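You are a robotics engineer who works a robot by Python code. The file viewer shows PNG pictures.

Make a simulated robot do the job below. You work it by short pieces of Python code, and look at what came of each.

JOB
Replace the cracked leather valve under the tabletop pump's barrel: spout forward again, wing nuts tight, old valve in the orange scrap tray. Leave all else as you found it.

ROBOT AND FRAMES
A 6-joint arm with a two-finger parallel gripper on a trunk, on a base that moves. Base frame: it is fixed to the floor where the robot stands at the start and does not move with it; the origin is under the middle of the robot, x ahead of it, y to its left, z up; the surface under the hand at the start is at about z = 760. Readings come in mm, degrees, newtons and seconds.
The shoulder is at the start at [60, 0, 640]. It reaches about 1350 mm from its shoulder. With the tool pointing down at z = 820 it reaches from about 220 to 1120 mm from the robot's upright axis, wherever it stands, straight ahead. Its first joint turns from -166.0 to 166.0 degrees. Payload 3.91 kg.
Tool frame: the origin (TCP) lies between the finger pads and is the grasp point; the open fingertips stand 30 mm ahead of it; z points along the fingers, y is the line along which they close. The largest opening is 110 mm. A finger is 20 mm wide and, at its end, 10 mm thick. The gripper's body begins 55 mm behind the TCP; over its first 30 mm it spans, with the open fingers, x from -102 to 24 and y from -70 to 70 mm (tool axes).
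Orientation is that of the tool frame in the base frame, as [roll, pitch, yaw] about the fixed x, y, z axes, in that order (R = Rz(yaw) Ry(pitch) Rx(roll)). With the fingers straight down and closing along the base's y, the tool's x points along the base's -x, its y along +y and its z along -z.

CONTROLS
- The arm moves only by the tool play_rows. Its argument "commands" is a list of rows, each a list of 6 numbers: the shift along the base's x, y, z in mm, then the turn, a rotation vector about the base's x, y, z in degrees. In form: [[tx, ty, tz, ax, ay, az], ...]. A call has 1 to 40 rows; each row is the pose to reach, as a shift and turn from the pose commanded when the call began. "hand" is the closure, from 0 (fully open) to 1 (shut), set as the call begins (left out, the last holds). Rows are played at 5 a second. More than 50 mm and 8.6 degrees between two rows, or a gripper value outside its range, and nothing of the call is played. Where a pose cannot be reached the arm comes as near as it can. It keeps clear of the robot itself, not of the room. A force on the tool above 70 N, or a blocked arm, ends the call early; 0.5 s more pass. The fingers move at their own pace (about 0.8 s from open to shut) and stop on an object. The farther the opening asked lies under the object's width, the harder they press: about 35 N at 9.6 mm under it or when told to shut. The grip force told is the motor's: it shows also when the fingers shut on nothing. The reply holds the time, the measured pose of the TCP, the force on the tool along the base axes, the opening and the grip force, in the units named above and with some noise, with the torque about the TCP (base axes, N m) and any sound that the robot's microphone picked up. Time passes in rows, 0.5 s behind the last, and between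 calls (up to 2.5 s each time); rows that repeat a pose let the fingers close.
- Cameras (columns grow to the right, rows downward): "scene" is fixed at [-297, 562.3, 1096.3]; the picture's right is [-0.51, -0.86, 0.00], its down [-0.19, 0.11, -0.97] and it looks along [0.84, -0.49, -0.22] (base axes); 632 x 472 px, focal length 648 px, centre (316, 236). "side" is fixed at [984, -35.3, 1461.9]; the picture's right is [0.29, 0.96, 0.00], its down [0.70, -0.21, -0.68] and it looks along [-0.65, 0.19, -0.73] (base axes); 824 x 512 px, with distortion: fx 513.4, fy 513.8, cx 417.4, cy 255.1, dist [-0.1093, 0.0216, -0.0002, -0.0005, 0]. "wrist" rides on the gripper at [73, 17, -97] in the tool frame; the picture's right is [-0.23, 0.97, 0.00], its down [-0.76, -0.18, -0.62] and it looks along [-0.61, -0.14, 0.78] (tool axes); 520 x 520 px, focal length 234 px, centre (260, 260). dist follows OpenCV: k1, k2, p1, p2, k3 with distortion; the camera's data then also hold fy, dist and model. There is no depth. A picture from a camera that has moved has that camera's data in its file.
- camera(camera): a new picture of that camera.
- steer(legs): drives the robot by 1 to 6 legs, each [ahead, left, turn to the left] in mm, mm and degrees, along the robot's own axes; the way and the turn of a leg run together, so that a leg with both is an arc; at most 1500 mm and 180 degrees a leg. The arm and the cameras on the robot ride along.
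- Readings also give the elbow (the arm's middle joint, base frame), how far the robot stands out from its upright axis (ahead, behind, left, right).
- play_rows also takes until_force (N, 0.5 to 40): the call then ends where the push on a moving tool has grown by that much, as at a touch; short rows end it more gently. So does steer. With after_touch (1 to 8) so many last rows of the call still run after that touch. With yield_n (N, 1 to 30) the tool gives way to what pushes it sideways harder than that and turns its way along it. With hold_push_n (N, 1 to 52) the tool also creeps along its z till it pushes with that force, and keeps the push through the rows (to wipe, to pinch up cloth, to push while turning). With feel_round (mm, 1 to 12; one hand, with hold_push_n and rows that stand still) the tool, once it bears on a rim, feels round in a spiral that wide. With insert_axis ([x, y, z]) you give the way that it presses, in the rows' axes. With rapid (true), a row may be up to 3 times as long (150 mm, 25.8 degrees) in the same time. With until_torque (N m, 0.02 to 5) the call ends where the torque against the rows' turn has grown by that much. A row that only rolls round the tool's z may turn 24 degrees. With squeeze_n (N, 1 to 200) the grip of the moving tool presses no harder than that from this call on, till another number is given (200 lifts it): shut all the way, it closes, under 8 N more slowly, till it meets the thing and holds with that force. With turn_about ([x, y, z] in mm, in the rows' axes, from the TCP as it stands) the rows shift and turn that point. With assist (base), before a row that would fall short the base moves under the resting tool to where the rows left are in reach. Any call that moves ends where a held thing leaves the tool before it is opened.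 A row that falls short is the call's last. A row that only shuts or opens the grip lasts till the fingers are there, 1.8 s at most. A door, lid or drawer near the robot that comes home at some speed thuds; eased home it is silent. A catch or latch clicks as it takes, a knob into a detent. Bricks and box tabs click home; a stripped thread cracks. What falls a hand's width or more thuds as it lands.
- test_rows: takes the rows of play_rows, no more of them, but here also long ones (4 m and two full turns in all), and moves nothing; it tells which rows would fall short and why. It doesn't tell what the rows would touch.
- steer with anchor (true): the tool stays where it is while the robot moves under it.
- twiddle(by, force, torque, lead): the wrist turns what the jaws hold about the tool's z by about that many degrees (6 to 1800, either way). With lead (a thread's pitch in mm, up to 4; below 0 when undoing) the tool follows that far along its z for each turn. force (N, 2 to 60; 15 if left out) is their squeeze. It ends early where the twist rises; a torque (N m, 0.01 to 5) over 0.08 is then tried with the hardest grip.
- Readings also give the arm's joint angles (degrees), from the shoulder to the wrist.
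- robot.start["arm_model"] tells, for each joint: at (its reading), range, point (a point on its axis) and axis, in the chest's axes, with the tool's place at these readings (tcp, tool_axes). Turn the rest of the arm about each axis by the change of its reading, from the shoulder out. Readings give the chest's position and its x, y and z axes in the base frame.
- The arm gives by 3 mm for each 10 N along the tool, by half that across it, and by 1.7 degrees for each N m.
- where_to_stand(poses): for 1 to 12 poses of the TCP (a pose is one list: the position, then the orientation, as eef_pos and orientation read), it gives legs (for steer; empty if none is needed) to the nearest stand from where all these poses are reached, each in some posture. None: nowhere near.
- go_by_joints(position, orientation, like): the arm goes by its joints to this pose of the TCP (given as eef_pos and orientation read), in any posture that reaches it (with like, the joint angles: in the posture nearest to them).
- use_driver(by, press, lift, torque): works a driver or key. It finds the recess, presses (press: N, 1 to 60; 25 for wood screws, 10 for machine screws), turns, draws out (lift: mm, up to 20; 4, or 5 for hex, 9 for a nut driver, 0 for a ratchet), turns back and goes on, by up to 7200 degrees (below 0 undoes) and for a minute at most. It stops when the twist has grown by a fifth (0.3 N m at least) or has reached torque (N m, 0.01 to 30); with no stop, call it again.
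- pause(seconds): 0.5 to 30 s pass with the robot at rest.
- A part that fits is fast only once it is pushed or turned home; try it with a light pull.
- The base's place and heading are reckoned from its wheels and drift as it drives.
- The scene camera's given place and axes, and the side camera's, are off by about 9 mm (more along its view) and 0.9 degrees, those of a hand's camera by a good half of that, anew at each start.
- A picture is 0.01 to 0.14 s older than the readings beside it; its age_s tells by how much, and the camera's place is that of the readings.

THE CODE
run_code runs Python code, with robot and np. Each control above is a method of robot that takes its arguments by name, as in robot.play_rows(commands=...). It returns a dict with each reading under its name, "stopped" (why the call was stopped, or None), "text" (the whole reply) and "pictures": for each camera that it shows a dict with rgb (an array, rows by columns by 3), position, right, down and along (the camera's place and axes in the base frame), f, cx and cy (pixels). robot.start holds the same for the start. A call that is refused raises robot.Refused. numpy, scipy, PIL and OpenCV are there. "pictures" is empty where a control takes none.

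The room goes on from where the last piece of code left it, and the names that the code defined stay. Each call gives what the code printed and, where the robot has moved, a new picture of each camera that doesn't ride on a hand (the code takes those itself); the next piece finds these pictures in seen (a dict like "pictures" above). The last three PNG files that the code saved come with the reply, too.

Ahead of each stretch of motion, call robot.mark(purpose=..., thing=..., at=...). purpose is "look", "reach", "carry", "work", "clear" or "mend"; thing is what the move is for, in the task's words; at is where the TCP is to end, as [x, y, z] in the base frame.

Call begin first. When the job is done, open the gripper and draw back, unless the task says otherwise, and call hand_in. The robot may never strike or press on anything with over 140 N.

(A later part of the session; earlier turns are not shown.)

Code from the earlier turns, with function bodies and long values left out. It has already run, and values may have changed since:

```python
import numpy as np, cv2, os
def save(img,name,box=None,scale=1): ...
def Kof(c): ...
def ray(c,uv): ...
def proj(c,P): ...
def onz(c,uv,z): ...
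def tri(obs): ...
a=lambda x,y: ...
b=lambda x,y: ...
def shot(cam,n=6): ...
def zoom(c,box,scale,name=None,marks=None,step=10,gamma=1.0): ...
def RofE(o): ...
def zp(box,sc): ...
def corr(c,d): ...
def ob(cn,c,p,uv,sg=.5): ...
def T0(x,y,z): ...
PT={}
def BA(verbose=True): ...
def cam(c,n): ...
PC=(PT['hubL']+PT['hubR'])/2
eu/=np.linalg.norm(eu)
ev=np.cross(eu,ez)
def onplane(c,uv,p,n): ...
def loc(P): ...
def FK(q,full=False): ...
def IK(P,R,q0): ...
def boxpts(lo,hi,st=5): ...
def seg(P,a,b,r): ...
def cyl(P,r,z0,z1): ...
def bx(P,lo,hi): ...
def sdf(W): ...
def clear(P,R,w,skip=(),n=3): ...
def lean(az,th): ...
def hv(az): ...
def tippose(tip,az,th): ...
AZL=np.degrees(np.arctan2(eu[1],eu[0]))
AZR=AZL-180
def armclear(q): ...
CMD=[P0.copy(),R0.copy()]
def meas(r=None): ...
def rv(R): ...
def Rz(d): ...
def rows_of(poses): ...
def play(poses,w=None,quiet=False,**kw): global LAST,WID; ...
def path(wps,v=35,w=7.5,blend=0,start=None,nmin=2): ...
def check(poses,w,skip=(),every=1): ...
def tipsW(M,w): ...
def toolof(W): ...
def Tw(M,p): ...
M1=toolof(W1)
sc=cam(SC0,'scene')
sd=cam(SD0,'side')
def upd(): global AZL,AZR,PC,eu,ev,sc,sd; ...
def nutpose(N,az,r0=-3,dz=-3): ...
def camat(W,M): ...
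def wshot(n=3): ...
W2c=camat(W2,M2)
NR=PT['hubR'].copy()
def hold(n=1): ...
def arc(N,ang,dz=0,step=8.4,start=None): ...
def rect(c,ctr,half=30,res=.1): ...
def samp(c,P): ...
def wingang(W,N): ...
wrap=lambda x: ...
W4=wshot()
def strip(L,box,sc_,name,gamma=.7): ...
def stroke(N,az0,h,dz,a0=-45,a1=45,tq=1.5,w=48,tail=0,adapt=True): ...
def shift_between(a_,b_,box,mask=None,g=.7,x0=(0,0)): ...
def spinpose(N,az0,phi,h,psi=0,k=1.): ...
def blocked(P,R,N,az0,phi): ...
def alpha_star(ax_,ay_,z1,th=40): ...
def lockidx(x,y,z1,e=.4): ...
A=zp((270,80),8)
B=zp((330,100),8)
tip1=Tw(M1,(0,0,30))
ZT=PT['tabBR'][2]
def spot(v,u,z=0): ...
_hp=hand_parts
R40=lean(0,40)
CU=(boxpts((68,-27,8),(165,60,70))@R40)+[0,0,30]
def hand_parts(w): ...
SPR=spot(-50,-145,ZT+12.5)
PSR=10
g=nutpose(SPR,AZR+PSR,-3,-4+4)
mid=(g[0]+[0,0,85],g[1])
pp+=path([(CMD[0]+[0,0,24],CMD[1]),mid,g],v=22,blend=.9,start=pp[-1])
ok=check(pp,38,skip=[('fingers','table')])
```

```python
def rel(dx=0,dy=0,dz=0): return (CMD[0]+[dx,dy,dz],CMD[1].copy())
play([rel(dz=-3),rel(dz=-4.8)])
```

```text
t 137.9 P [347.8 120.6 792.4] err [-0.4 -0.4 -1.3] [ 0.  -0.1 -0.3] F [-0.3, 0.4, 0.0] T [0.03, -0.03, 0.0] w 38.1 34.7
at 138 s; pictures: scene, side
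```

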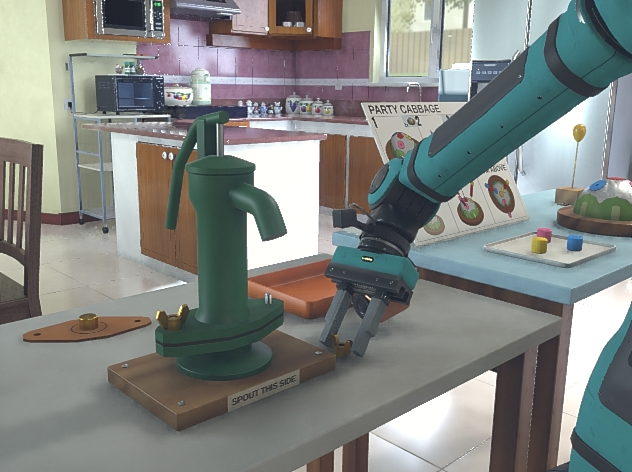

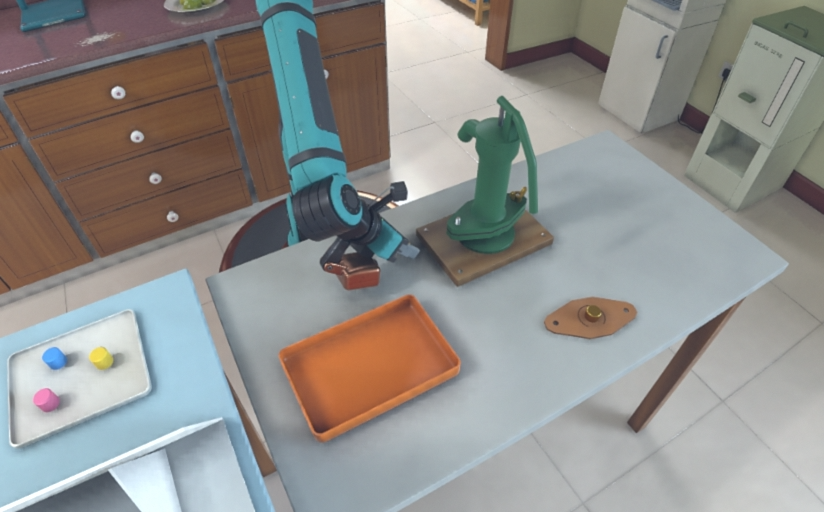

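```python
play([rel(dz=-1.6)])
PUT_R=(CMD[0].copy(),CMD[1].copy())
NL=PT['hubL'].copy()
wps=[(CMD[0]+[0,0,40]+8*hv(AZR),CMD[1]),tippose(spot(-20,-150,960),AZR+25,30),tippose(spot(0,-85,1090),AZR+62,18),tippose(spot(0,0,1120),AZR+90,15),tippose(spot(0,95,1090),AZR+125,20),tippose(spot(0,140,970),AZR+168,35),tippose(NL+22*hv(AZL)+[0,0,32],AZL,40)]
pp=path(wps,v=40,w=8,blend=1.2);ok=check(pp[2:],48)
print(robot.test_rows(commands=rows_of(pp))['text'])
```

```text
t 138.4 P [349.3 121.1 791.3] err [ 1.1  0.1 -0.8] [ 0.  -0.  -0.2] F [-0.5, -0.9, 3.5] T [0.0, 0.05, 0.0] w 38.1 34.8 
26 rows ok [-64.9   0.6 112.3 -23.7  99.7 -35.1] [(42.5, 'fingers', 'flange', 25), (42.5, 'fingers', 'handle', 9), (54.9, 'fingers', 'base', 25), (55.2, 'fingers', 'barrel', 25)]
every row is in reach
at 138 s; pictures: scene, side
```

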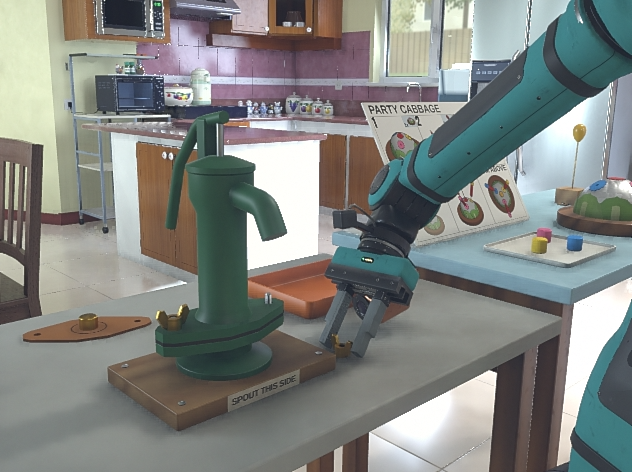

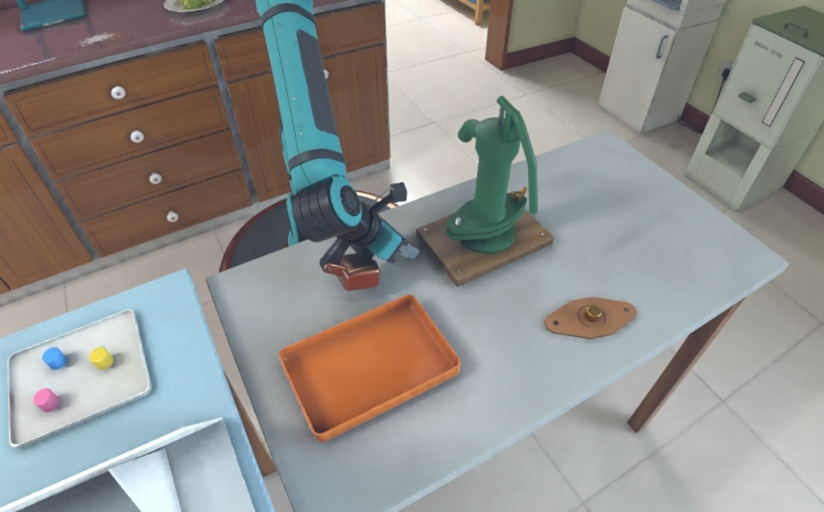

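```python
robot.mark(purpose='clear',thing='right wing nut',at=CMD[0].tolist())
play(hold(1),w=50)
WPR=wshot()
robot.mark(purpose='reach',thing='left wing nut',at=nutpose(NL,AZL,-3,-4)[0].tolist())
play(pp)
W9=wshot();SC9=shot('scene');print(W9['Mread'][0]-CMD[0])
zoom(W9,(0,0,520,340),3,'a.png',marks=proj(cam(W9,'wrist'),[PT[k] for k in PT]),step=20)
zoom(WPR,(160,130,380,330),4,'b.png',marks=proj(cam(WPR,'wrist'),[SPR-[0,0,1.5]]),gamma=.8)
```

```text
t 139.4 P [349.6 120.9 791.4] err [ 1.4 -0.1 -0.7] [-0.1 -0.  -0.2] F [0.0, -0.3, 0.0] T [0.01, 0.03, -0.04] w 49.9 0.0 
    {'mean force': [0.46, -0.27, 0.01]}
t 146.2 P [334.3 393.3 903.3] err [ 0.   0.8 -2.2] [-0.2  0.2 -0.1] F [0.1, 0.0, 0.3] T [-0.04, -0.03, -0.01] w 49.9 0.1 
[-0.3  0.2 -0.7]
at 146 s; pictures: scene, side, a.png, b.png
```

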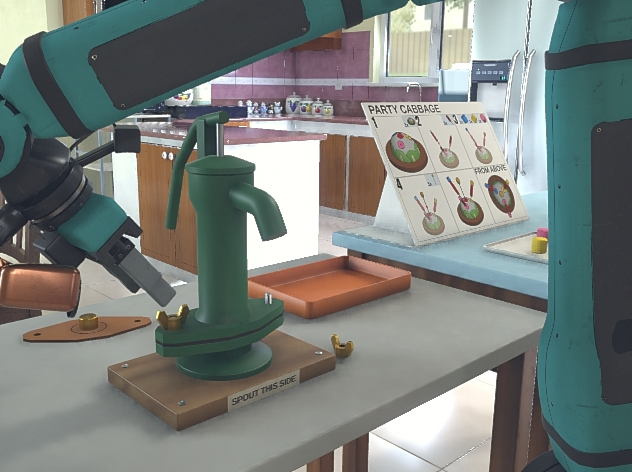

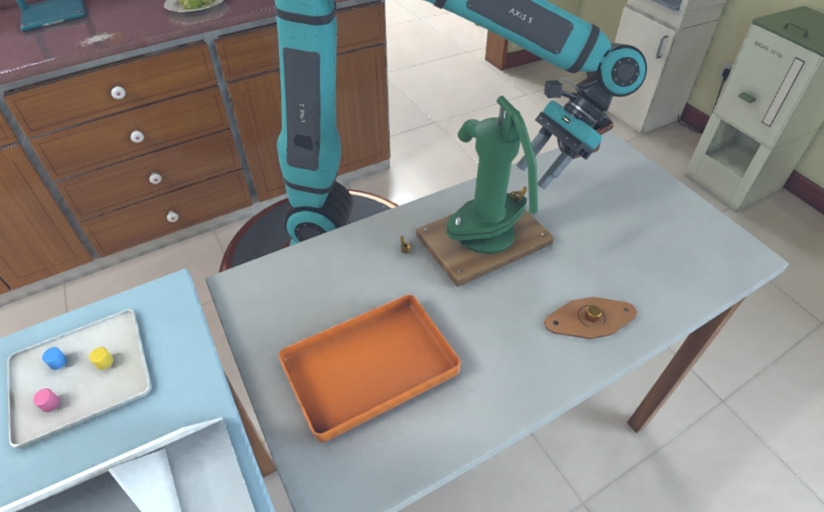

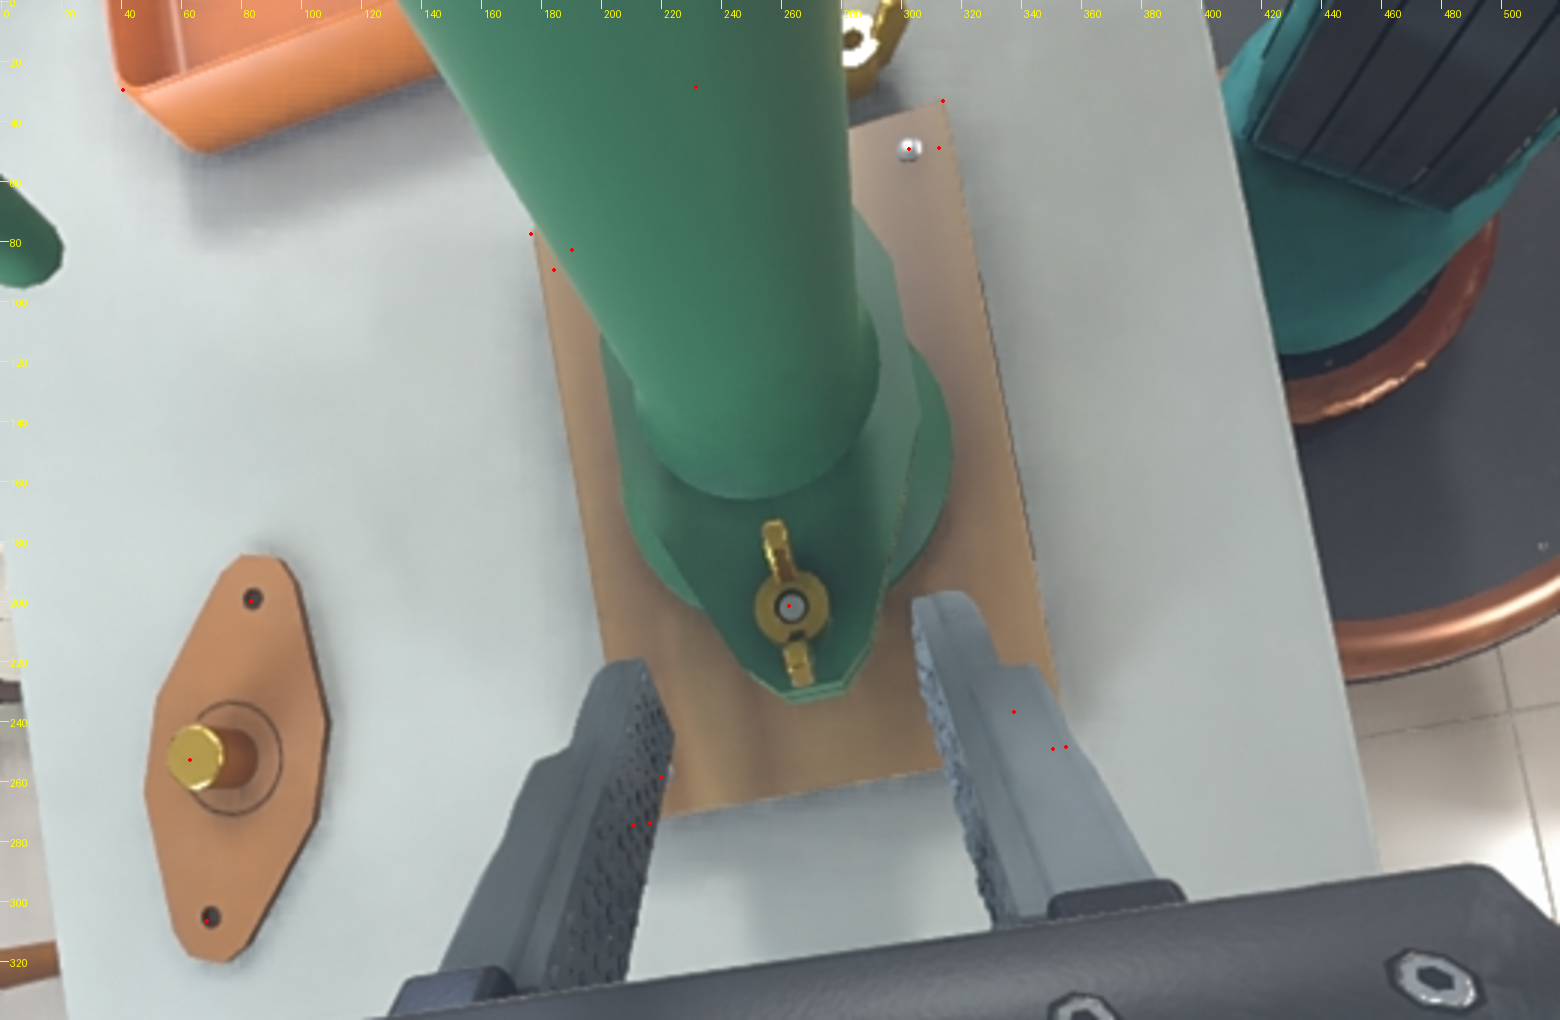

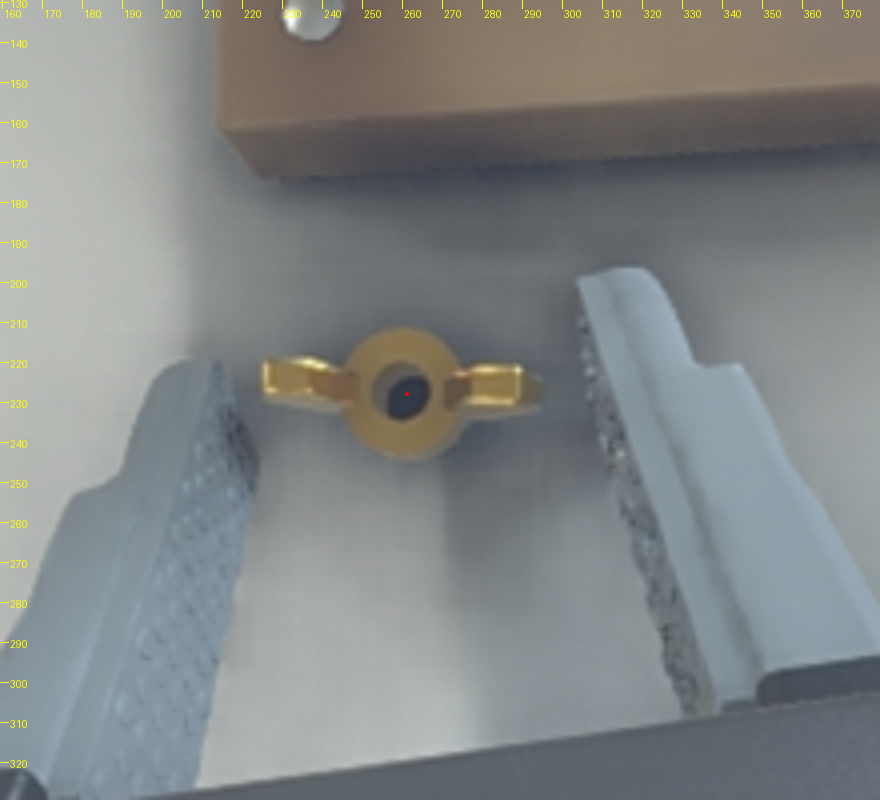

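```python
C=zp((0,0),3)
for n,uv in dict(hubL=C(791,606),scrFR=C(910,148),bdFR=C(944,99),nvR=C(253,598),nvL=C(211,917),nvW=C(195,757)).items(): ob('wrist',W9,n,uv,.6)
ob('wrist',W9,'trBL',C(124,88),2)
C=zp((160,130),5)
for n,uv in dict(hubR=C(508,489),scrBR=C(915,342),scrFR=C(503,928),bdBR=C(1040,318)).items(): ob('wrist',W4,n,uv,.7)
BA(False);upd()
NL=onz(cam(W9,'wrist'),zp((0,0),3)(791,606),PT['hubL'][2]);print(NL,wrap(wingang(W9,NL)[0]-AZL))
pp=path([nutpose(NL,AZL,-3,-3.5)],v=15);ok=check(pp,48)
play(pp,w=40)
WL=wshot()
def hubxy(W,N):
    c=cam(W,'wrist');t=np.radians(np.arange(0,360,5));U=np.c_[np.cos(t),np.sin(t),0*t]
    def sc_(p):
        Q=N+[p[0],p[1],0];f=lambda r:(lambda v:(v[:,0]-v[:,2]))(samp(c,Q+U*r))
        return -(np.clip(f(p[2]-.5)-f(p[2]+.5),-10,30).mean()+np.clip(f(p[2]*.47+.5)-f(p[2]*.47-.5),-10,30).mean())
    from scipy.optimize import minimize
    g=min(((x,y,8.5) for x in np.arange(-4,4.1,.5) for y in np.arange(-4,4.1,.5)),key=sc_)
    r=minimize(sc_,g,method='Nelder-Mead',options=dict(initial_simplex=np.array(g)+np.vstack([np.zeros(3),.3*np.eye(3)]),xatol=.02,fatol=.01))
    return N+[r.x[0],r.x[1],0],round(r.x[2],2),round(-r.fun,1)
print(hubxy(W4,NR),hubxy(W2c,NR),NR)
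hb=hubxy(WL,NL);print(hb)
zoom(WL,(160,130,380,330),4,'b.png',marks=proj(cam(WL,'wrist'),[NL,hb[0]]),gamma=.8)
if np.linalg.norm(hb[0]-NL)<1.2:
    NL=(NL+hb[0])/2
    robot.mark(purpose='work',thing='left wing nut',at=nutpose(NL,AZL+45,-3,-4)[0].tolist())
    def tz(r,N):
        F=np.array(r.get('mean force',r['contact_force']));return r['wrist_torque'][2]-np.cross(N-CMD[0],F)[2]/1000
    r=play(hold(3)+arc(NL,3),w=0);print('Tz',tz(r,NL))
    r=play(arc(NL,42,.2,step=7),until_torque=1.5);print('Tz',tz(r,NL))
    WL=wshot();print(wrap(wingang(WL,NL)[0]-AZL))
    zoom(WL,(160,130,380,330),4,'a.png',marks=proj(cam(WL,'wrist'),[NL]),gamma=.8)
```

```text
hubs [373.  224.8 850.5] [343.  352.3 850.6] 130.99274012836253 102.90128869816563 table 763.2280635101897 [-0.5 -0.   9.9 -0.2 -0.2 -0.1]
[343.  352.5 850.6] 0.13632375269000363
5 rows ok [-63.4   0.  116.9 -24.3  95.5 -34.8] [(4.6, 'fingers', 'flange', 4), (17.6, 'fingers', 'base', 4), (30.9, 'fingers', 'barrel', 4), (74.5, 'forearm', 'handle', 4)]
t 147.7 P [339.5 369.  868.6] err [ 0.2  0.7 -1.5] [-0.2  0.3 -0.1] F [-1.1, -0.4, -0.1] T [0.0, 0.0, -0.02] w 40.2 0.2 
(array([373. , 225.2, 850.5]), np.float64(8.84), np.float64(49.1)) (array([372.9, 224.8, 850.5]), np.float64(8.89), np.float64(45.5)) [372.9 224.8 850.5]
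(array([342.9, 353.1, 850.6]), np.float64(8.73), np.float64(50.8))
t 149.3 P [338.7 366.9 868.4] err [ 0.2 -1.2 -1.7] [ 0.2  0.1 -0.3] F [-1.3, 0.6, -0.4] T [0.01, -0.05, -0.09] w 16.6 34.8 
Tz -0.0726812327594914
t 151.1 P [329.  360.9 868.4] err [-0.4 -0.3 -1.9] [-0.1 -0.1 -0.1] F [1.1, -1.9, -0.1] T [-0.03, 0.0, -0.05] w 16.6 34.9 
Tz -0.03354047323324915
45.329738815654196
at 151 s; pictures: scene, side, b.png, a.png
```

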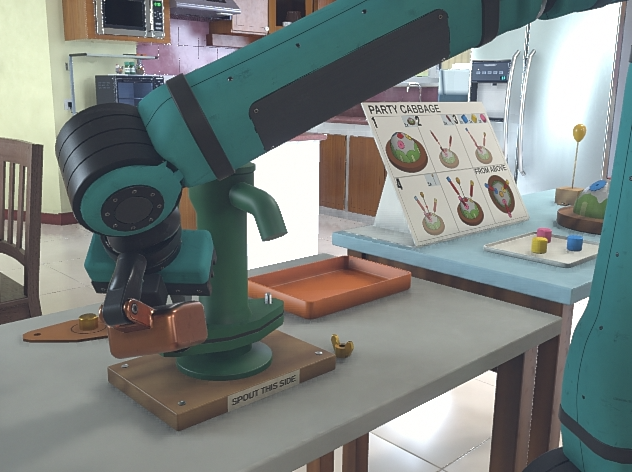

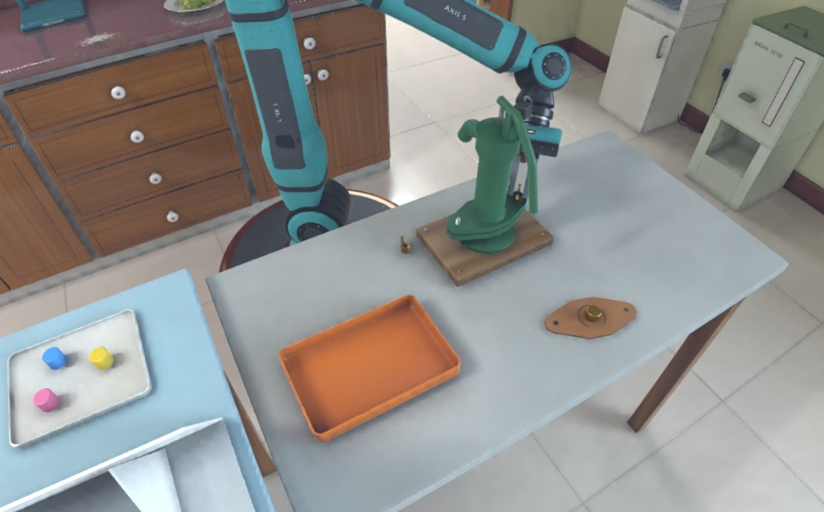

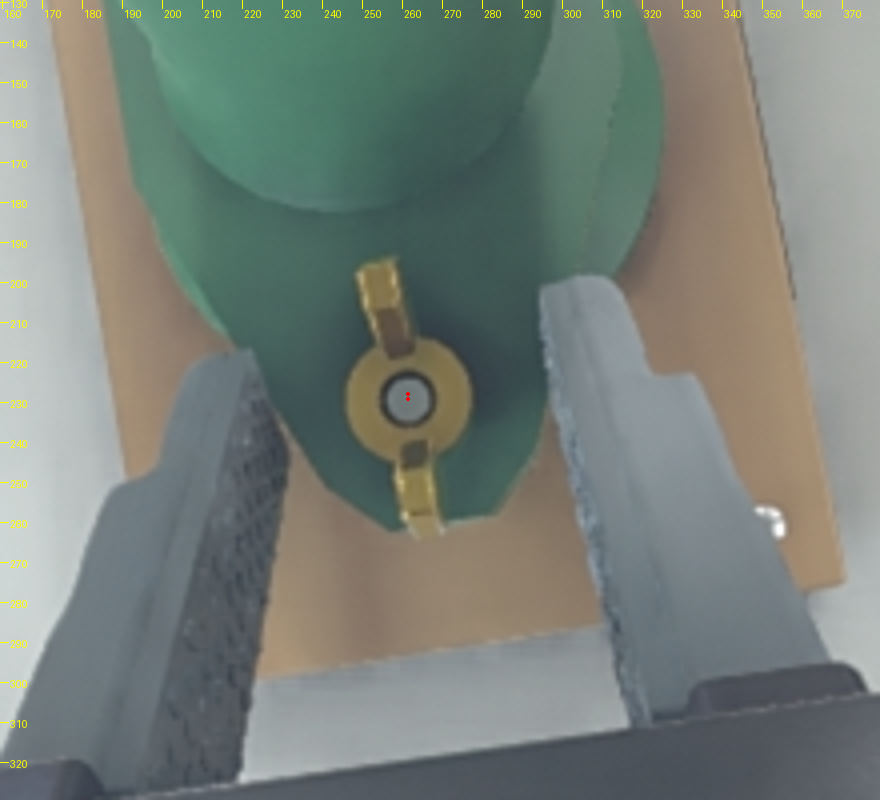

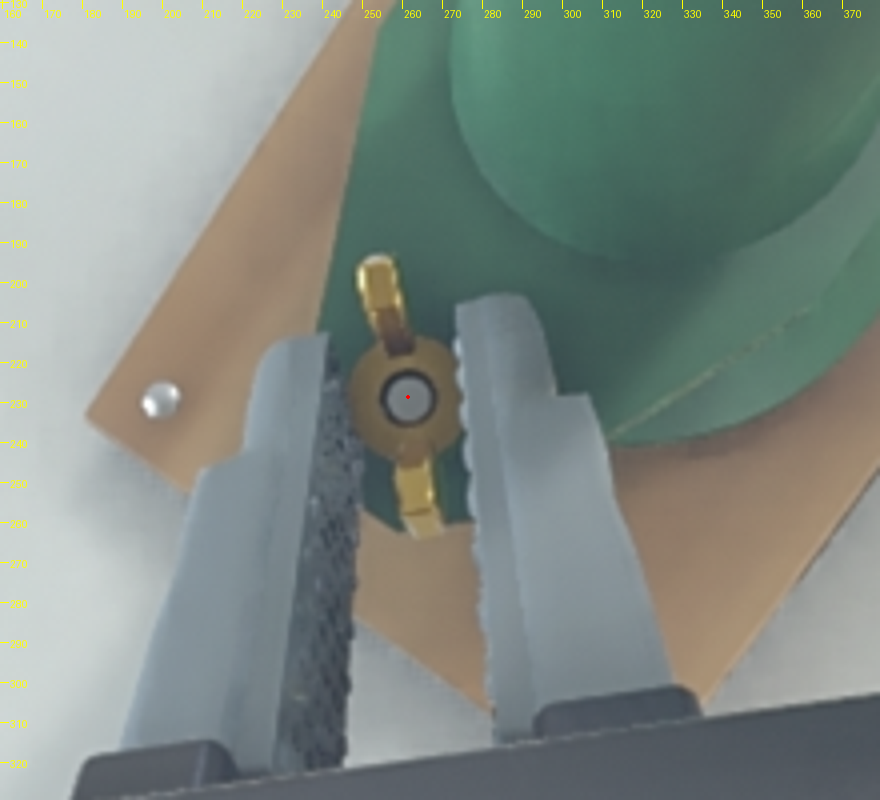

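```python
turnL=45
for i in range(7):
    r=stroke(NL,AZL,turnL/360*1.25+.2,0.1)
    if r is None or r['stopped']: break
    turnL+=90
    if np.linalg.norm(r['contact_force'])>12: break
print(turnL)
zoom(WL,(160,130,380,330),4,'b.png',marks=proj(cam(WL,'wrist'),[NL+[0,0,turnL/360*1.25]]),gamma=.8)
print(hubxy(WA,NL+[0,0,(turnL-90)/360*1.25]))
```

```text
t 157.9 h 0.36 wing rel 89.4 89.3 w 38.5 F [-2.2  0.3  0.8] Tz -0.025 {}
t 165.2 h 0.67 wing rel 0.2 0.2 w 16.8 F [-0.5  2.3 -0.4] Tz 0.023 {}
t 172.0 h 0.98 wing rel 89.2 89.7 w 38.5 F [-2.  -0.2  0.5] Tz -0.03 {}
t 179.2 h 1.29 wing rel -0.1 0.3 w 16.6 F [-0.3  3.2  1. ] Tz -0.052 {}
t 185.9 h 1.61 wing rel -90.0 -89.7 w 38.4 F [-2.3  0.6  0.2] Tz -0.058 {}
t 193.1 h 1.92 wing rel -0.5 -0.5 w 16.8 F [-2.4 -0.5  1. ] Tz -0.022 {}
t 200.0 h 2.23 wing rel 89.8 89.5 w 38.6 F [-2.5 -0.2  0.3] Tz -0.016 {}
675
(array([343. , 352.5, 852.6]), np.float64(8.87), np.float64(30.7))
at 200 s; pictures: scene, side, b.png
```

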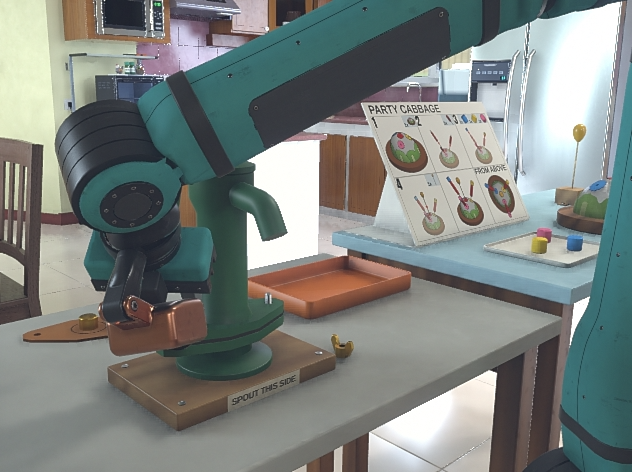

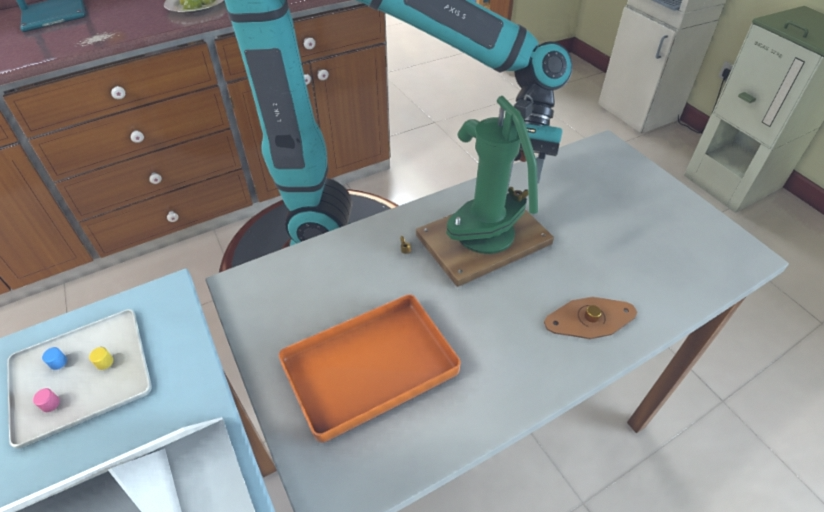

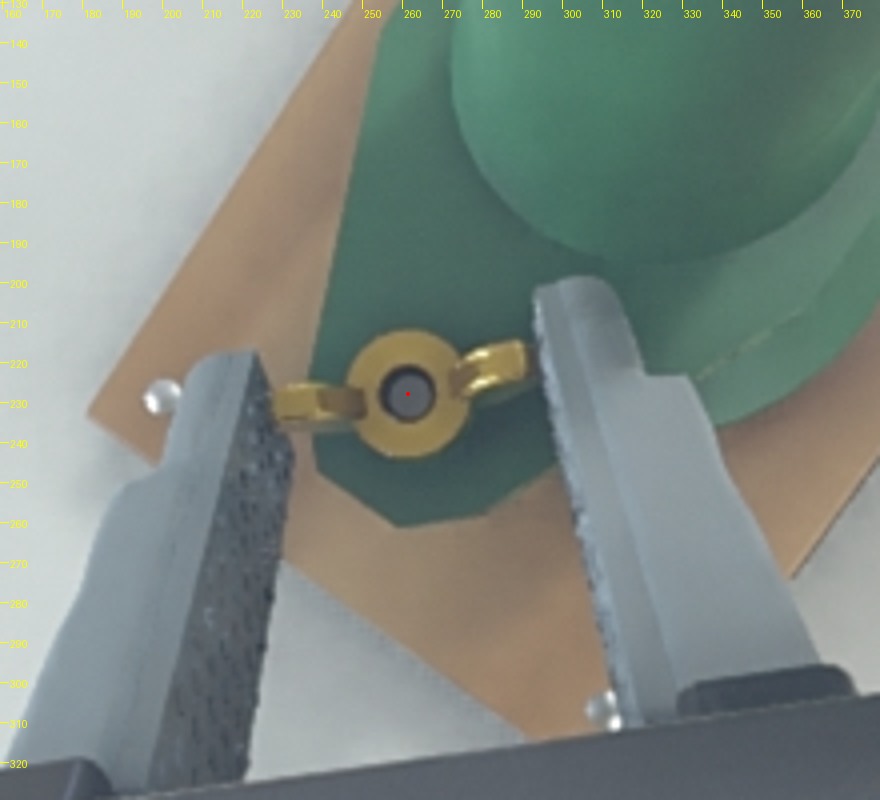

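```python
while turnL<1440:
    pull=turnL>=1300
    r=stroke(NL,AZL,turnL/360*1.25+(-.3 if pull else .2),1.8 if pull else .1)
    if r is None or r['stopped']: break
    turnL+=90
    if np.linalg.norm(r['contact_force'])>12 or (pull and r['contact_force'][2]>-1.5): break
print(turnL)
zoom(WL,(160,130,380,330),4,'b.png',marks=proj(cam(WL,'wrist'),[NL+[0,0,turnL/360*1.25]]),gamma=.8)
```

```text
t 207.5 h 2.54 wing rel 0.0 -0.0 w 16.9 F [-3.7 -1.1  0.4] Tz -0.033 {}
t 214.3 h 2.86 wing rel -89.2 89.3 w 38.5 F [ 2.8 -1.   1.8] Tz -0.07 {}
t 221.3 h 3.17 wing rel 0.6 1.0 w 17.0 F [-2.9 -0.3  4.1] Tz -0.011 {}
t 229.1 h 3.48 wing rel 89.7 89.3 w 38.6 F [-1.9 -0.5  1.1] Tz -0.027 {}
t 236.0 h 3.79 wing rel 0.3 0.3 w 16.9 F [-2.6  0.9  0.9] Tz -0.02 {}
t 242.9 h 4.11 wing rel 89.6 88.7 w 38.4 F [ 1.3 -0.5  1.1] Tz -0.064 {}
t 250.0 h 4.42 wing rel 1.1 1.2 w 16.7 F [4.8 1.6 0.8] Tz -0.044 {}
t 257.2 h 4.23 wing rel 89.2 -89.5 w 38.5 F [ 0.   3.4 -0.8] Tz -0.037 {}
1395
at 257 s; pictures: scene, side, b.png
```

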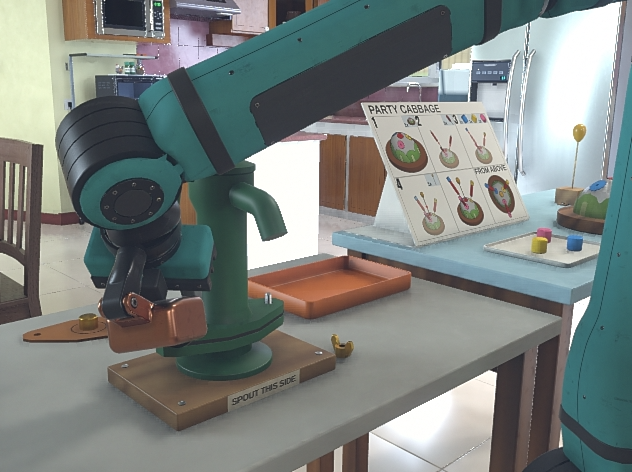

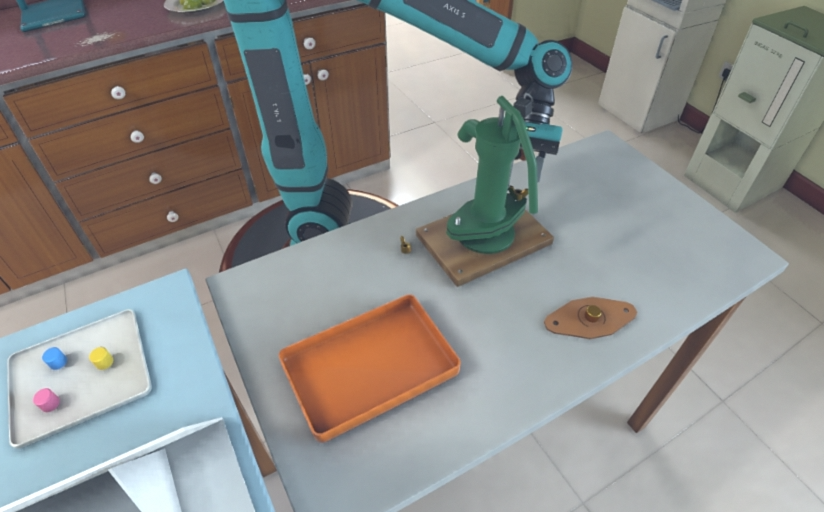

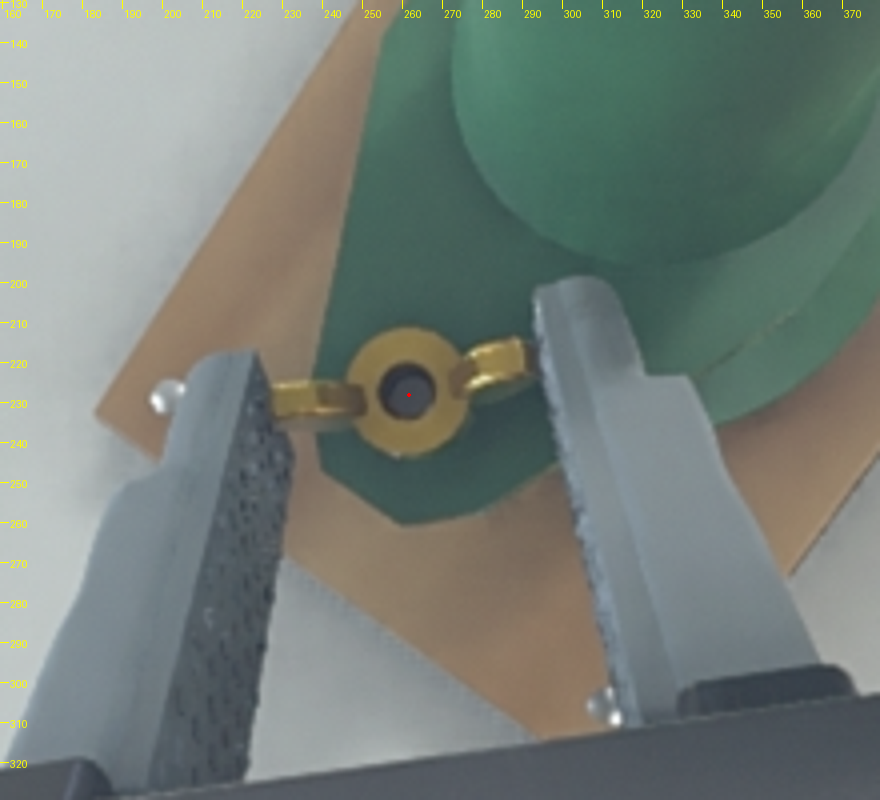

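```python
r=play([rel(dz=2)])
if r['contact_force'][2]<-3:
    r=stroke(NL,AZL,turnL/360*1.25-.3,2.5);turnL+=90
else: WL=wshot()
zoom(WL,(160,130,380,330),4,'b.png',marks=proj(cam(WL,'wrist'),[NL+[0,0,turnL/360*1.25]]),gamma=.8)
```

```text
t 257.7 P [329.  361.8 873.4] err [-0.2  0.4 -4.2] [ 0.2  0.2 -0.1] F [-3.2, 1.1, -7.5] T [0.13, 0.14, 0.0] w 38.5 35.2 
t 265.9 h 4.54 wing rel -0.9 -1.0 w 16.5 F [-0.8  1.4 -0.1] Tz 0.008 {}
at 266 s; pictures: scene, side, b.png
```

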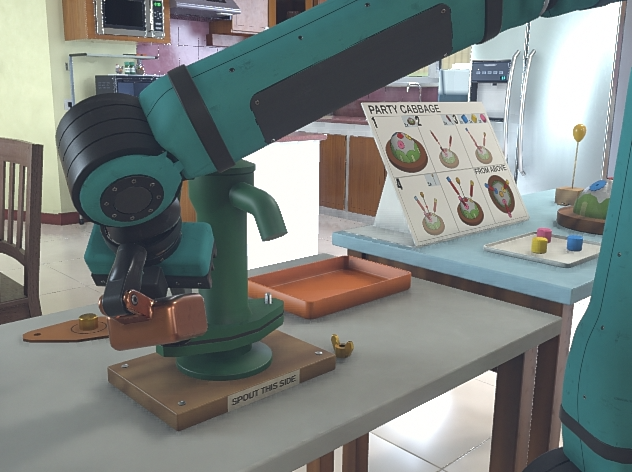

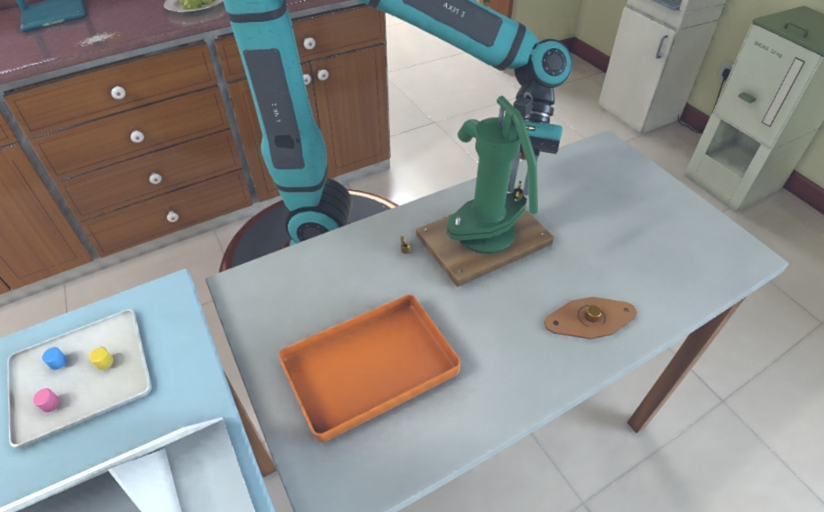

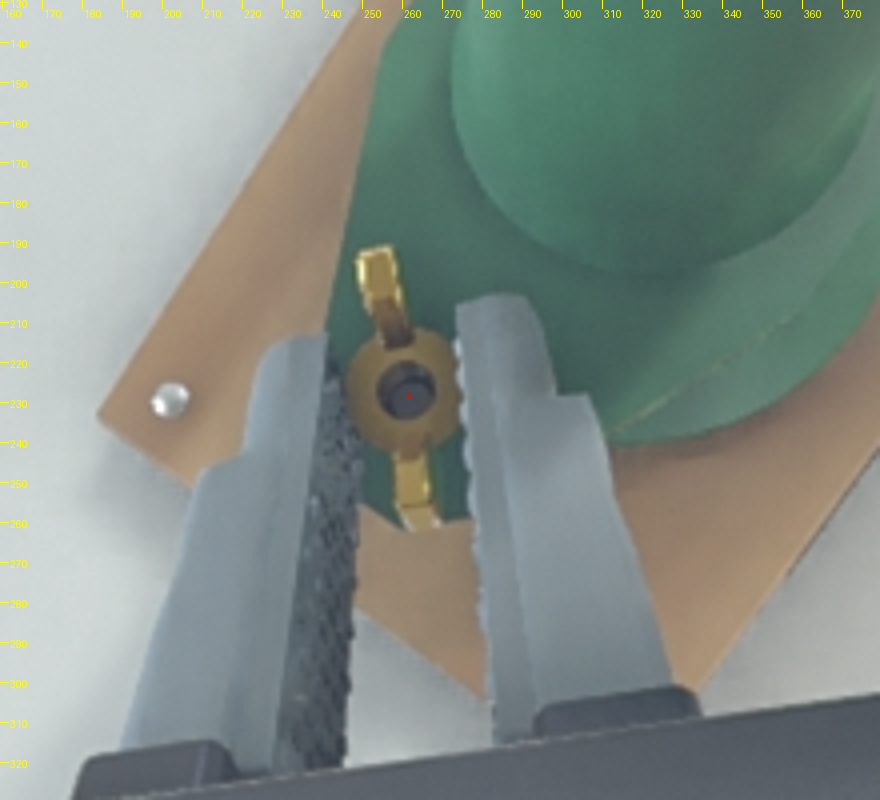

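```python
ZT=761.6
SPL=spot(-80,142,ZT+12.5);PSL=40
g=nutpose(SPL,AZL+PSL,-3,-4+0.3)
robot.mark(purpose='carry',thing='left wing nut',at=g[0].tolist())
r=play([rel(dz=1.2),rel(dz=3)])
if r['contact_force'][2]>-3:
    pp=[rel(dz=z) for z in(4,10)]
    pp+=path([rel(dz=22),(g[0]+[0,0,85],g[1]),(g[0]+[0,0,4],g[1])],v=22,blend=.9,start=pp[-1])+[g]
    ok=check(pp,17,skip=[('fingers','table')])
    if ok and ok>8:
        play(pp)
        WL=wshot();S_=shot('scene')
        zoom(WL,(160,130,380,330),4,'b.png',marks=proj(cam(WL,'wrist'),[SPL,PT['scrFL'],PT['bdFL'],PT['bbFL']]),gamma=.8)
```

```text
t 266.7 P [329.  360.9 878.4] err [-0.2 -0.5 -1.2] [ 0.2  0.2 -0.1] F [-0.5, 0.9, -1.0] T [0.08, 0.0, 0.01] w 16.5 35.0 
14 rows ok [-82.1  -1.3 127.3 -34.9  78.7 -46.1] [(16.4, 'copper', 'table', 13), (17.7, 'fingers', 'barrel', 0), (18.2, 'fingers', 'flange', 0), (19.3, 'fingers', 'board', 12)]
t 270.0 P [233.4 417.8 791.4] err [-1.9 -1.1 -2. ] [ 0.1  0.3 -0. ] F [0.2, 0.1, 0.4] T [-0.02, -0.01, -0.01] w 16.5 34.9
at 270 s; pictures: scene, side, b.png
```

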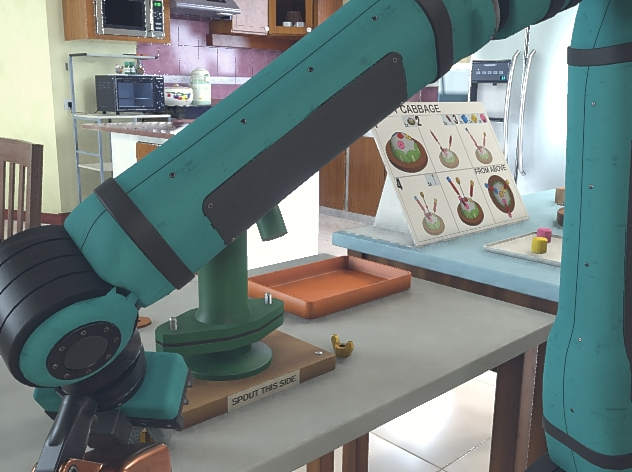

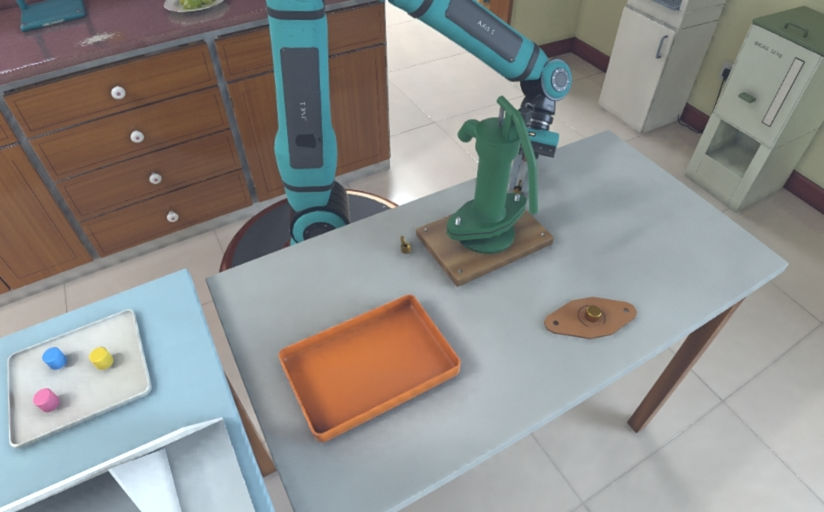

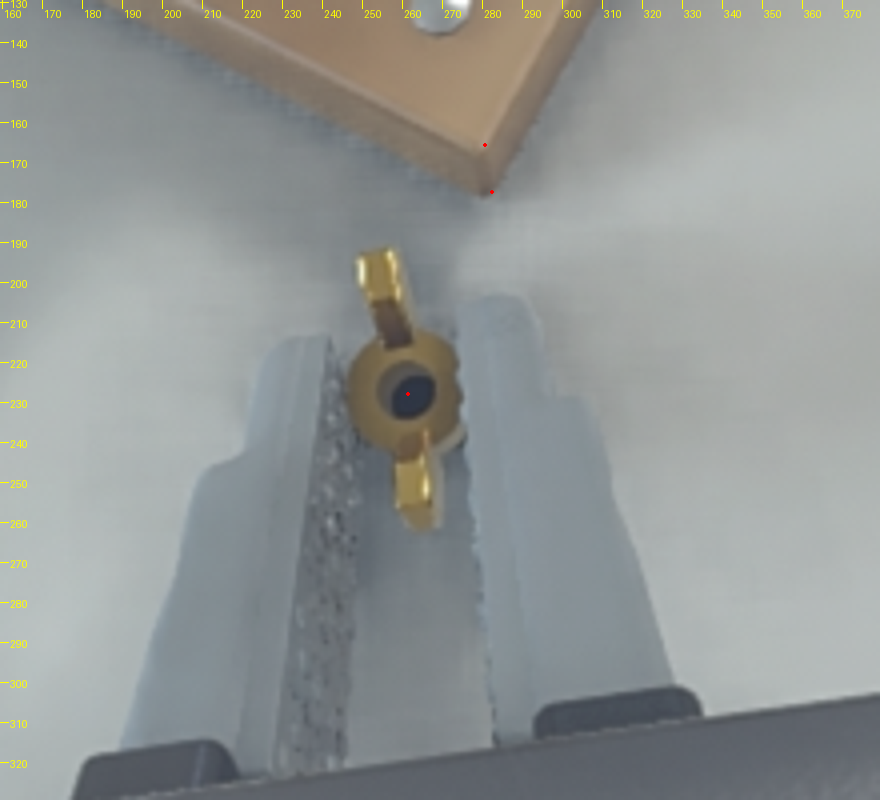

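```python
play([rel(dz=-1.2)])
PUT_L=(CMD[0].copy(),CMD[1].copy())
def barrelpose(ps,th,z,zt=15,off=np.zeros(3)):
    R=lean(AZL+ps,th);return PC+off+[0,0,z]-zt*R[:,2],R
qL=np.array([-62,0,117,-24,95,-35.])
for ps in(0,15,25):
  for th in(52,58,64):
    for z in (915,930):
      o=[]
      for off in(np.zeros(3),np.array([0,0,40.]),200*eu-20*ev+[0,0,40],230*eu-10*ev+[0,0,-65]):
        BOFF=off;P,R=barrelpose(ps,th,z,15,off);q,e=IK(P,R,qL);o.append((round(q[4]),armclear(q)[0]))
      BOFF=np.zeros(3)
      print(ps,th,z,o,clear(*barrelpose(ps,th,z),76,skip=[('fingers','barrel')],n=3),clear(*barrelpose(ps,th,z),57,n=1))
```

```text
t 270.5 P [234.1 420.1 791.2] err [-1.2  1.2 -1. ] [ 0.1  0.3 -0. ] F [-0.6, -1.3, 1.1] T [-0.01, -0.01, 0.01] w 16.5 35.0 
0 52 915 [(106, 57.5), (110, 53.9), (117, 24.7), (109, 37.7)] [(4.1, 'body', 'barrel'), (23.5, 'cam', 'handle'), (24.1, 'fingers', 'spout')] [(0.5, 'fingers', 'barrel')]
0 52 930 [(107, 62.1), (111, 57.9), (119, 30.0), (110, 44.3)] [(4.1, 'body', 'barrel'), (12.3, 'fingers', 'spout'), (25.7, 'cam', 'handle')] [(0.5, 'fingers', 'barrel')]
0 58 915 [(109, 60.5), (113, 57.2), (121, 24.8), (113, 36.7)] [(10.3, 'body', 'barrel'), (26.5, 'copper', 'barrel'), (26.9, 'fingers', 'spout')] [(0.5, 'fingers', 'barrel')]
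0 58 930 [(111, 64.1), (114, 60.2), (122, 29.0), (114, 42.5)] [(10.3, 'body', 'barrel'), (15.0, 'fingers', 'spout'), (26.5, 'copper', 'barrel')] [(0.5, 'fingers', 'barrel')]
0 64 915 [(113, 61.0), (116, 55.3), (125, 25.4), (117, 35.4)] [(16.0, 'body', 'barrel'), (23.9, 'copper', 'barrel'), (28.0, 'fingers', 'spout')] [(0.5, 'fingers', 'barrel')]
0 64 930 [(114, 65.6), (117, 61.5), (126, 28.1), (118, 40.2)] [(16.0, 'body', 'barrel'), (17.3, 'fingers', 'spout'), (23.9, 'copper', 'barrel')] [(0.5, 'fingers', 'barrel')]
15 52 915 [(100, 75.5), (103, 72.2), (111, 49.7), (103, 58.0)] [(4.1, 'body', 'barrel'), (9.3, 'body', 'spout'), (11.8, 'fingers', 'spout')] [(0.5, 'fingers', 'barrel')]
15 52 930 [(101, 79.7), (104, 77.2), (112, 53.7), (104, 63.2)] [(3.2, 'fingers', 'spout'), (4.1, 'body', 'barrel'), (14.3, 'body', 'spout')] [(0.5, 'fingers', 'barrel')]
15 58 915 [(103, 76.6), (106, 73.1), (115, 53.2), (107, 60.3)] [(10.3, 'body', 'barrel'), (15.4, 'body', 'spout'), (17.7, 'fingers', 'spout')] [(0.5, 'fingers', 'barrel')]
15 58 930 [(104, 82.9), (107, 79.1), (116, 56.1), (108, 64.7)] [(7.3, 'fingers', 'spout'), (10.3, 'body', 'barrel'), (17.5, 'body', 'spout')] [(0.5, 'fingers', 'barrel')]
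15 64 915 [(106, 77.3), (109, 70.6), (118, 49.6), (111, 62.1)] [(16.0, 'body', 'barrel'), (20.4, 'fingers', 'spout'), (21.5, 'body', 'spout')] [(0.5, 'fingers', 'barrel')]
15 64 930 [(107, 82.5), (110, 77.9), (119, 58.0), (112, 65.6)] [(10.8, 'fingers', 'spout'), (16.0, 'body', 'barrel'), (21.4, 'body', 'spout')] [(0.5, 'fingers', 'barrel')]
25 52 915 [(95, 81.9), (98, 79.2), (106, 65.3), (98, 70.9)] [(-2.6, 'body', 'spout'), (3.7, 'fingers', 'spout'), (4.1, 'body', 'barrel')] [(-2.6, 'body', 'spout')]
25 52 930 [(96, 88.8), (99, 86.5), (107, 68.5), (100, 75.4)] [(-3.5, 'fingers', 'spout'), (4.1, 'body', 'barrel'), (4.8, 'body', 'spout')] [(-0.5, 'fingers', 'spout')]
25 58 915 [(98, 82.5), (101, 76.6), (109, 60.7), (102, 75.4)] [(3.2, 'body', 'spout'), (7.6, 'fingers', 'spout'), (10.3, 'body', 'barrel')] [(0.5, 'fingers', 'barrel')]
25 58 930 [(99, 90.4), (102, 84.7), (111, 69.8), (103, 78.9)] [(1.0, 'fingers', 'spout'), (6.7, 'body', 'spout'), (10.3, 'body', 'barrel')] [(0.5, 'fingers', 'barrel')]
25 64 915 [(101, 79.9), (104, 73.9), (113, 55.1), (106, 72.6)] [(8.4, 'body', 'spout'), (10.9, 'fingers', 'spout'), (16.0, 'body', 'barrel')] [(0.5, 'fingers', 'barrel')]
25 64 930 [(102, 87.0), (105, 80.9), (114, 63.4), (107, 81.0)] [(5.9, 'fingers', 'spout'), (9.2, 'body', 'spout'), (16.0, 'body', 'barrel')] [(0.5, 'fingers', 'barrel')]
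at 270 s; pictures: scene, side
```

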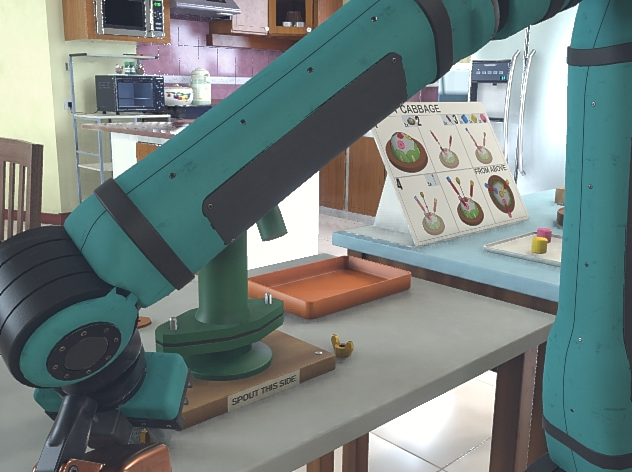

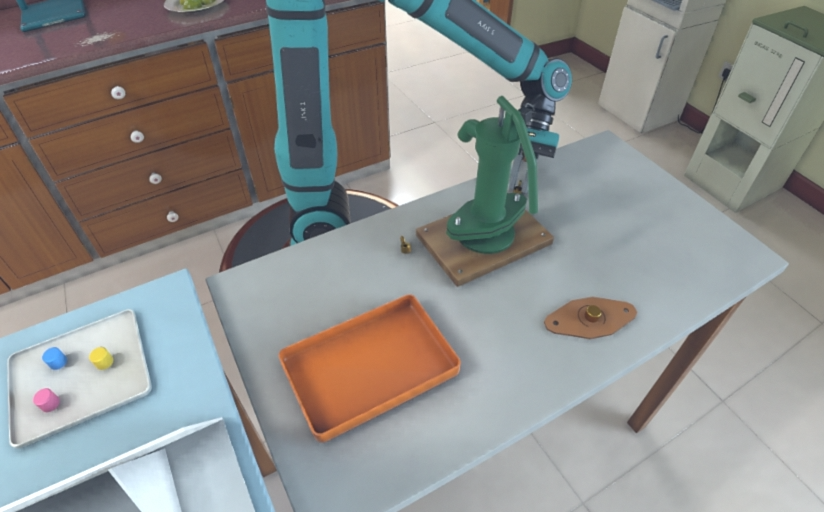

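```python
robot.mark(purpose='clear',thing='left wing nut',at=CMD[0].tolist())
play(hold(1),w=40)
WPL=wshot()
PC=(NL+NR)/2;PC[2]=0
GB=barrelpose(0,55,926,17)
pre=(GB[0]+60*eu-[0,0,10],GB[1])
pp=path([(CMD[0]+[0,0,40]+5*hv(AZL+40),CMD[1]),(GB[0]+95*eu-10*ev-[0,0,28],lean(AZL+6,52)),pre],v=25,w=8,blend=.9)
ok=check(pp[1:],78,skip=[('fingers','table')]);ok2=check(path([GB],v=15,start=pre),78)
if ok and ok>8 and ok2 and ok2>5:
    robot.mark(purpose='reach',thing="pump's barrel",at=GB[0].tolist())
    pp=path([(CMD[0]+[0,0,40]+5*hv(AZL+40),CMD[1]),(GB[0]+95*eu-10*ev-[0,0,28],lean(AZL+6,52)),pre,GB],v=20,w=8,blend=.9)
    play(pp,w=78)
    WB0=wshot();SB0=shot('scene');DB0=shot('side')
    zoom(WB0,(0,0,520,400),2,'a.png',step=20)
    zoom(SB0,(60,80,300,380),4,'b.png',step=20,gamma=.8)
    zoom(DB0,(440,60,640,260),5,'c.png',step=20,gamma=.8)
```

```text
t 271.0 P [234.3 420.  790.9] err [-1.   1.1 -1.3] [-0.   0.4  0. ] F [-0.6, 0.5, 0.2] T [-0.01, -0.01, 0.02] w 39.8 0.0 
    {'mean force': [0.19, 0.28, 1.02]}
9 rows ok [-65.1   1.5 113.4 -32.3 110.2 -36.3] [(30.5, 'fingers', 'barrel', 8), (38.5, 'fingers', 'flange', 4), (40.0, 'fingers', 'board', 0), (45.0, 'copper', 'table', 0)]
6 rows ok [-61.2  -3.2 117.4 -35.2 108.8 -39.9] [(8.9, 'body', 'barrel', 5), (11.0, 'fingers', 'barrel', 3), (16.9, 'fingers', 'spout', 5), (63.3, 'forearm', 'handle', 5)]
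t 274.5 P [355.6 301.8 934.6] err [ 0.8 -0.5 -1.2] [ 0.1  0.2 -0.1] F [0.4, 0.4, -0.4] T [-0.01, 0.03, -0.02] w 77.7 0.1
at 275 s; pictures: scene, side, a.png, b.png, c.png
```

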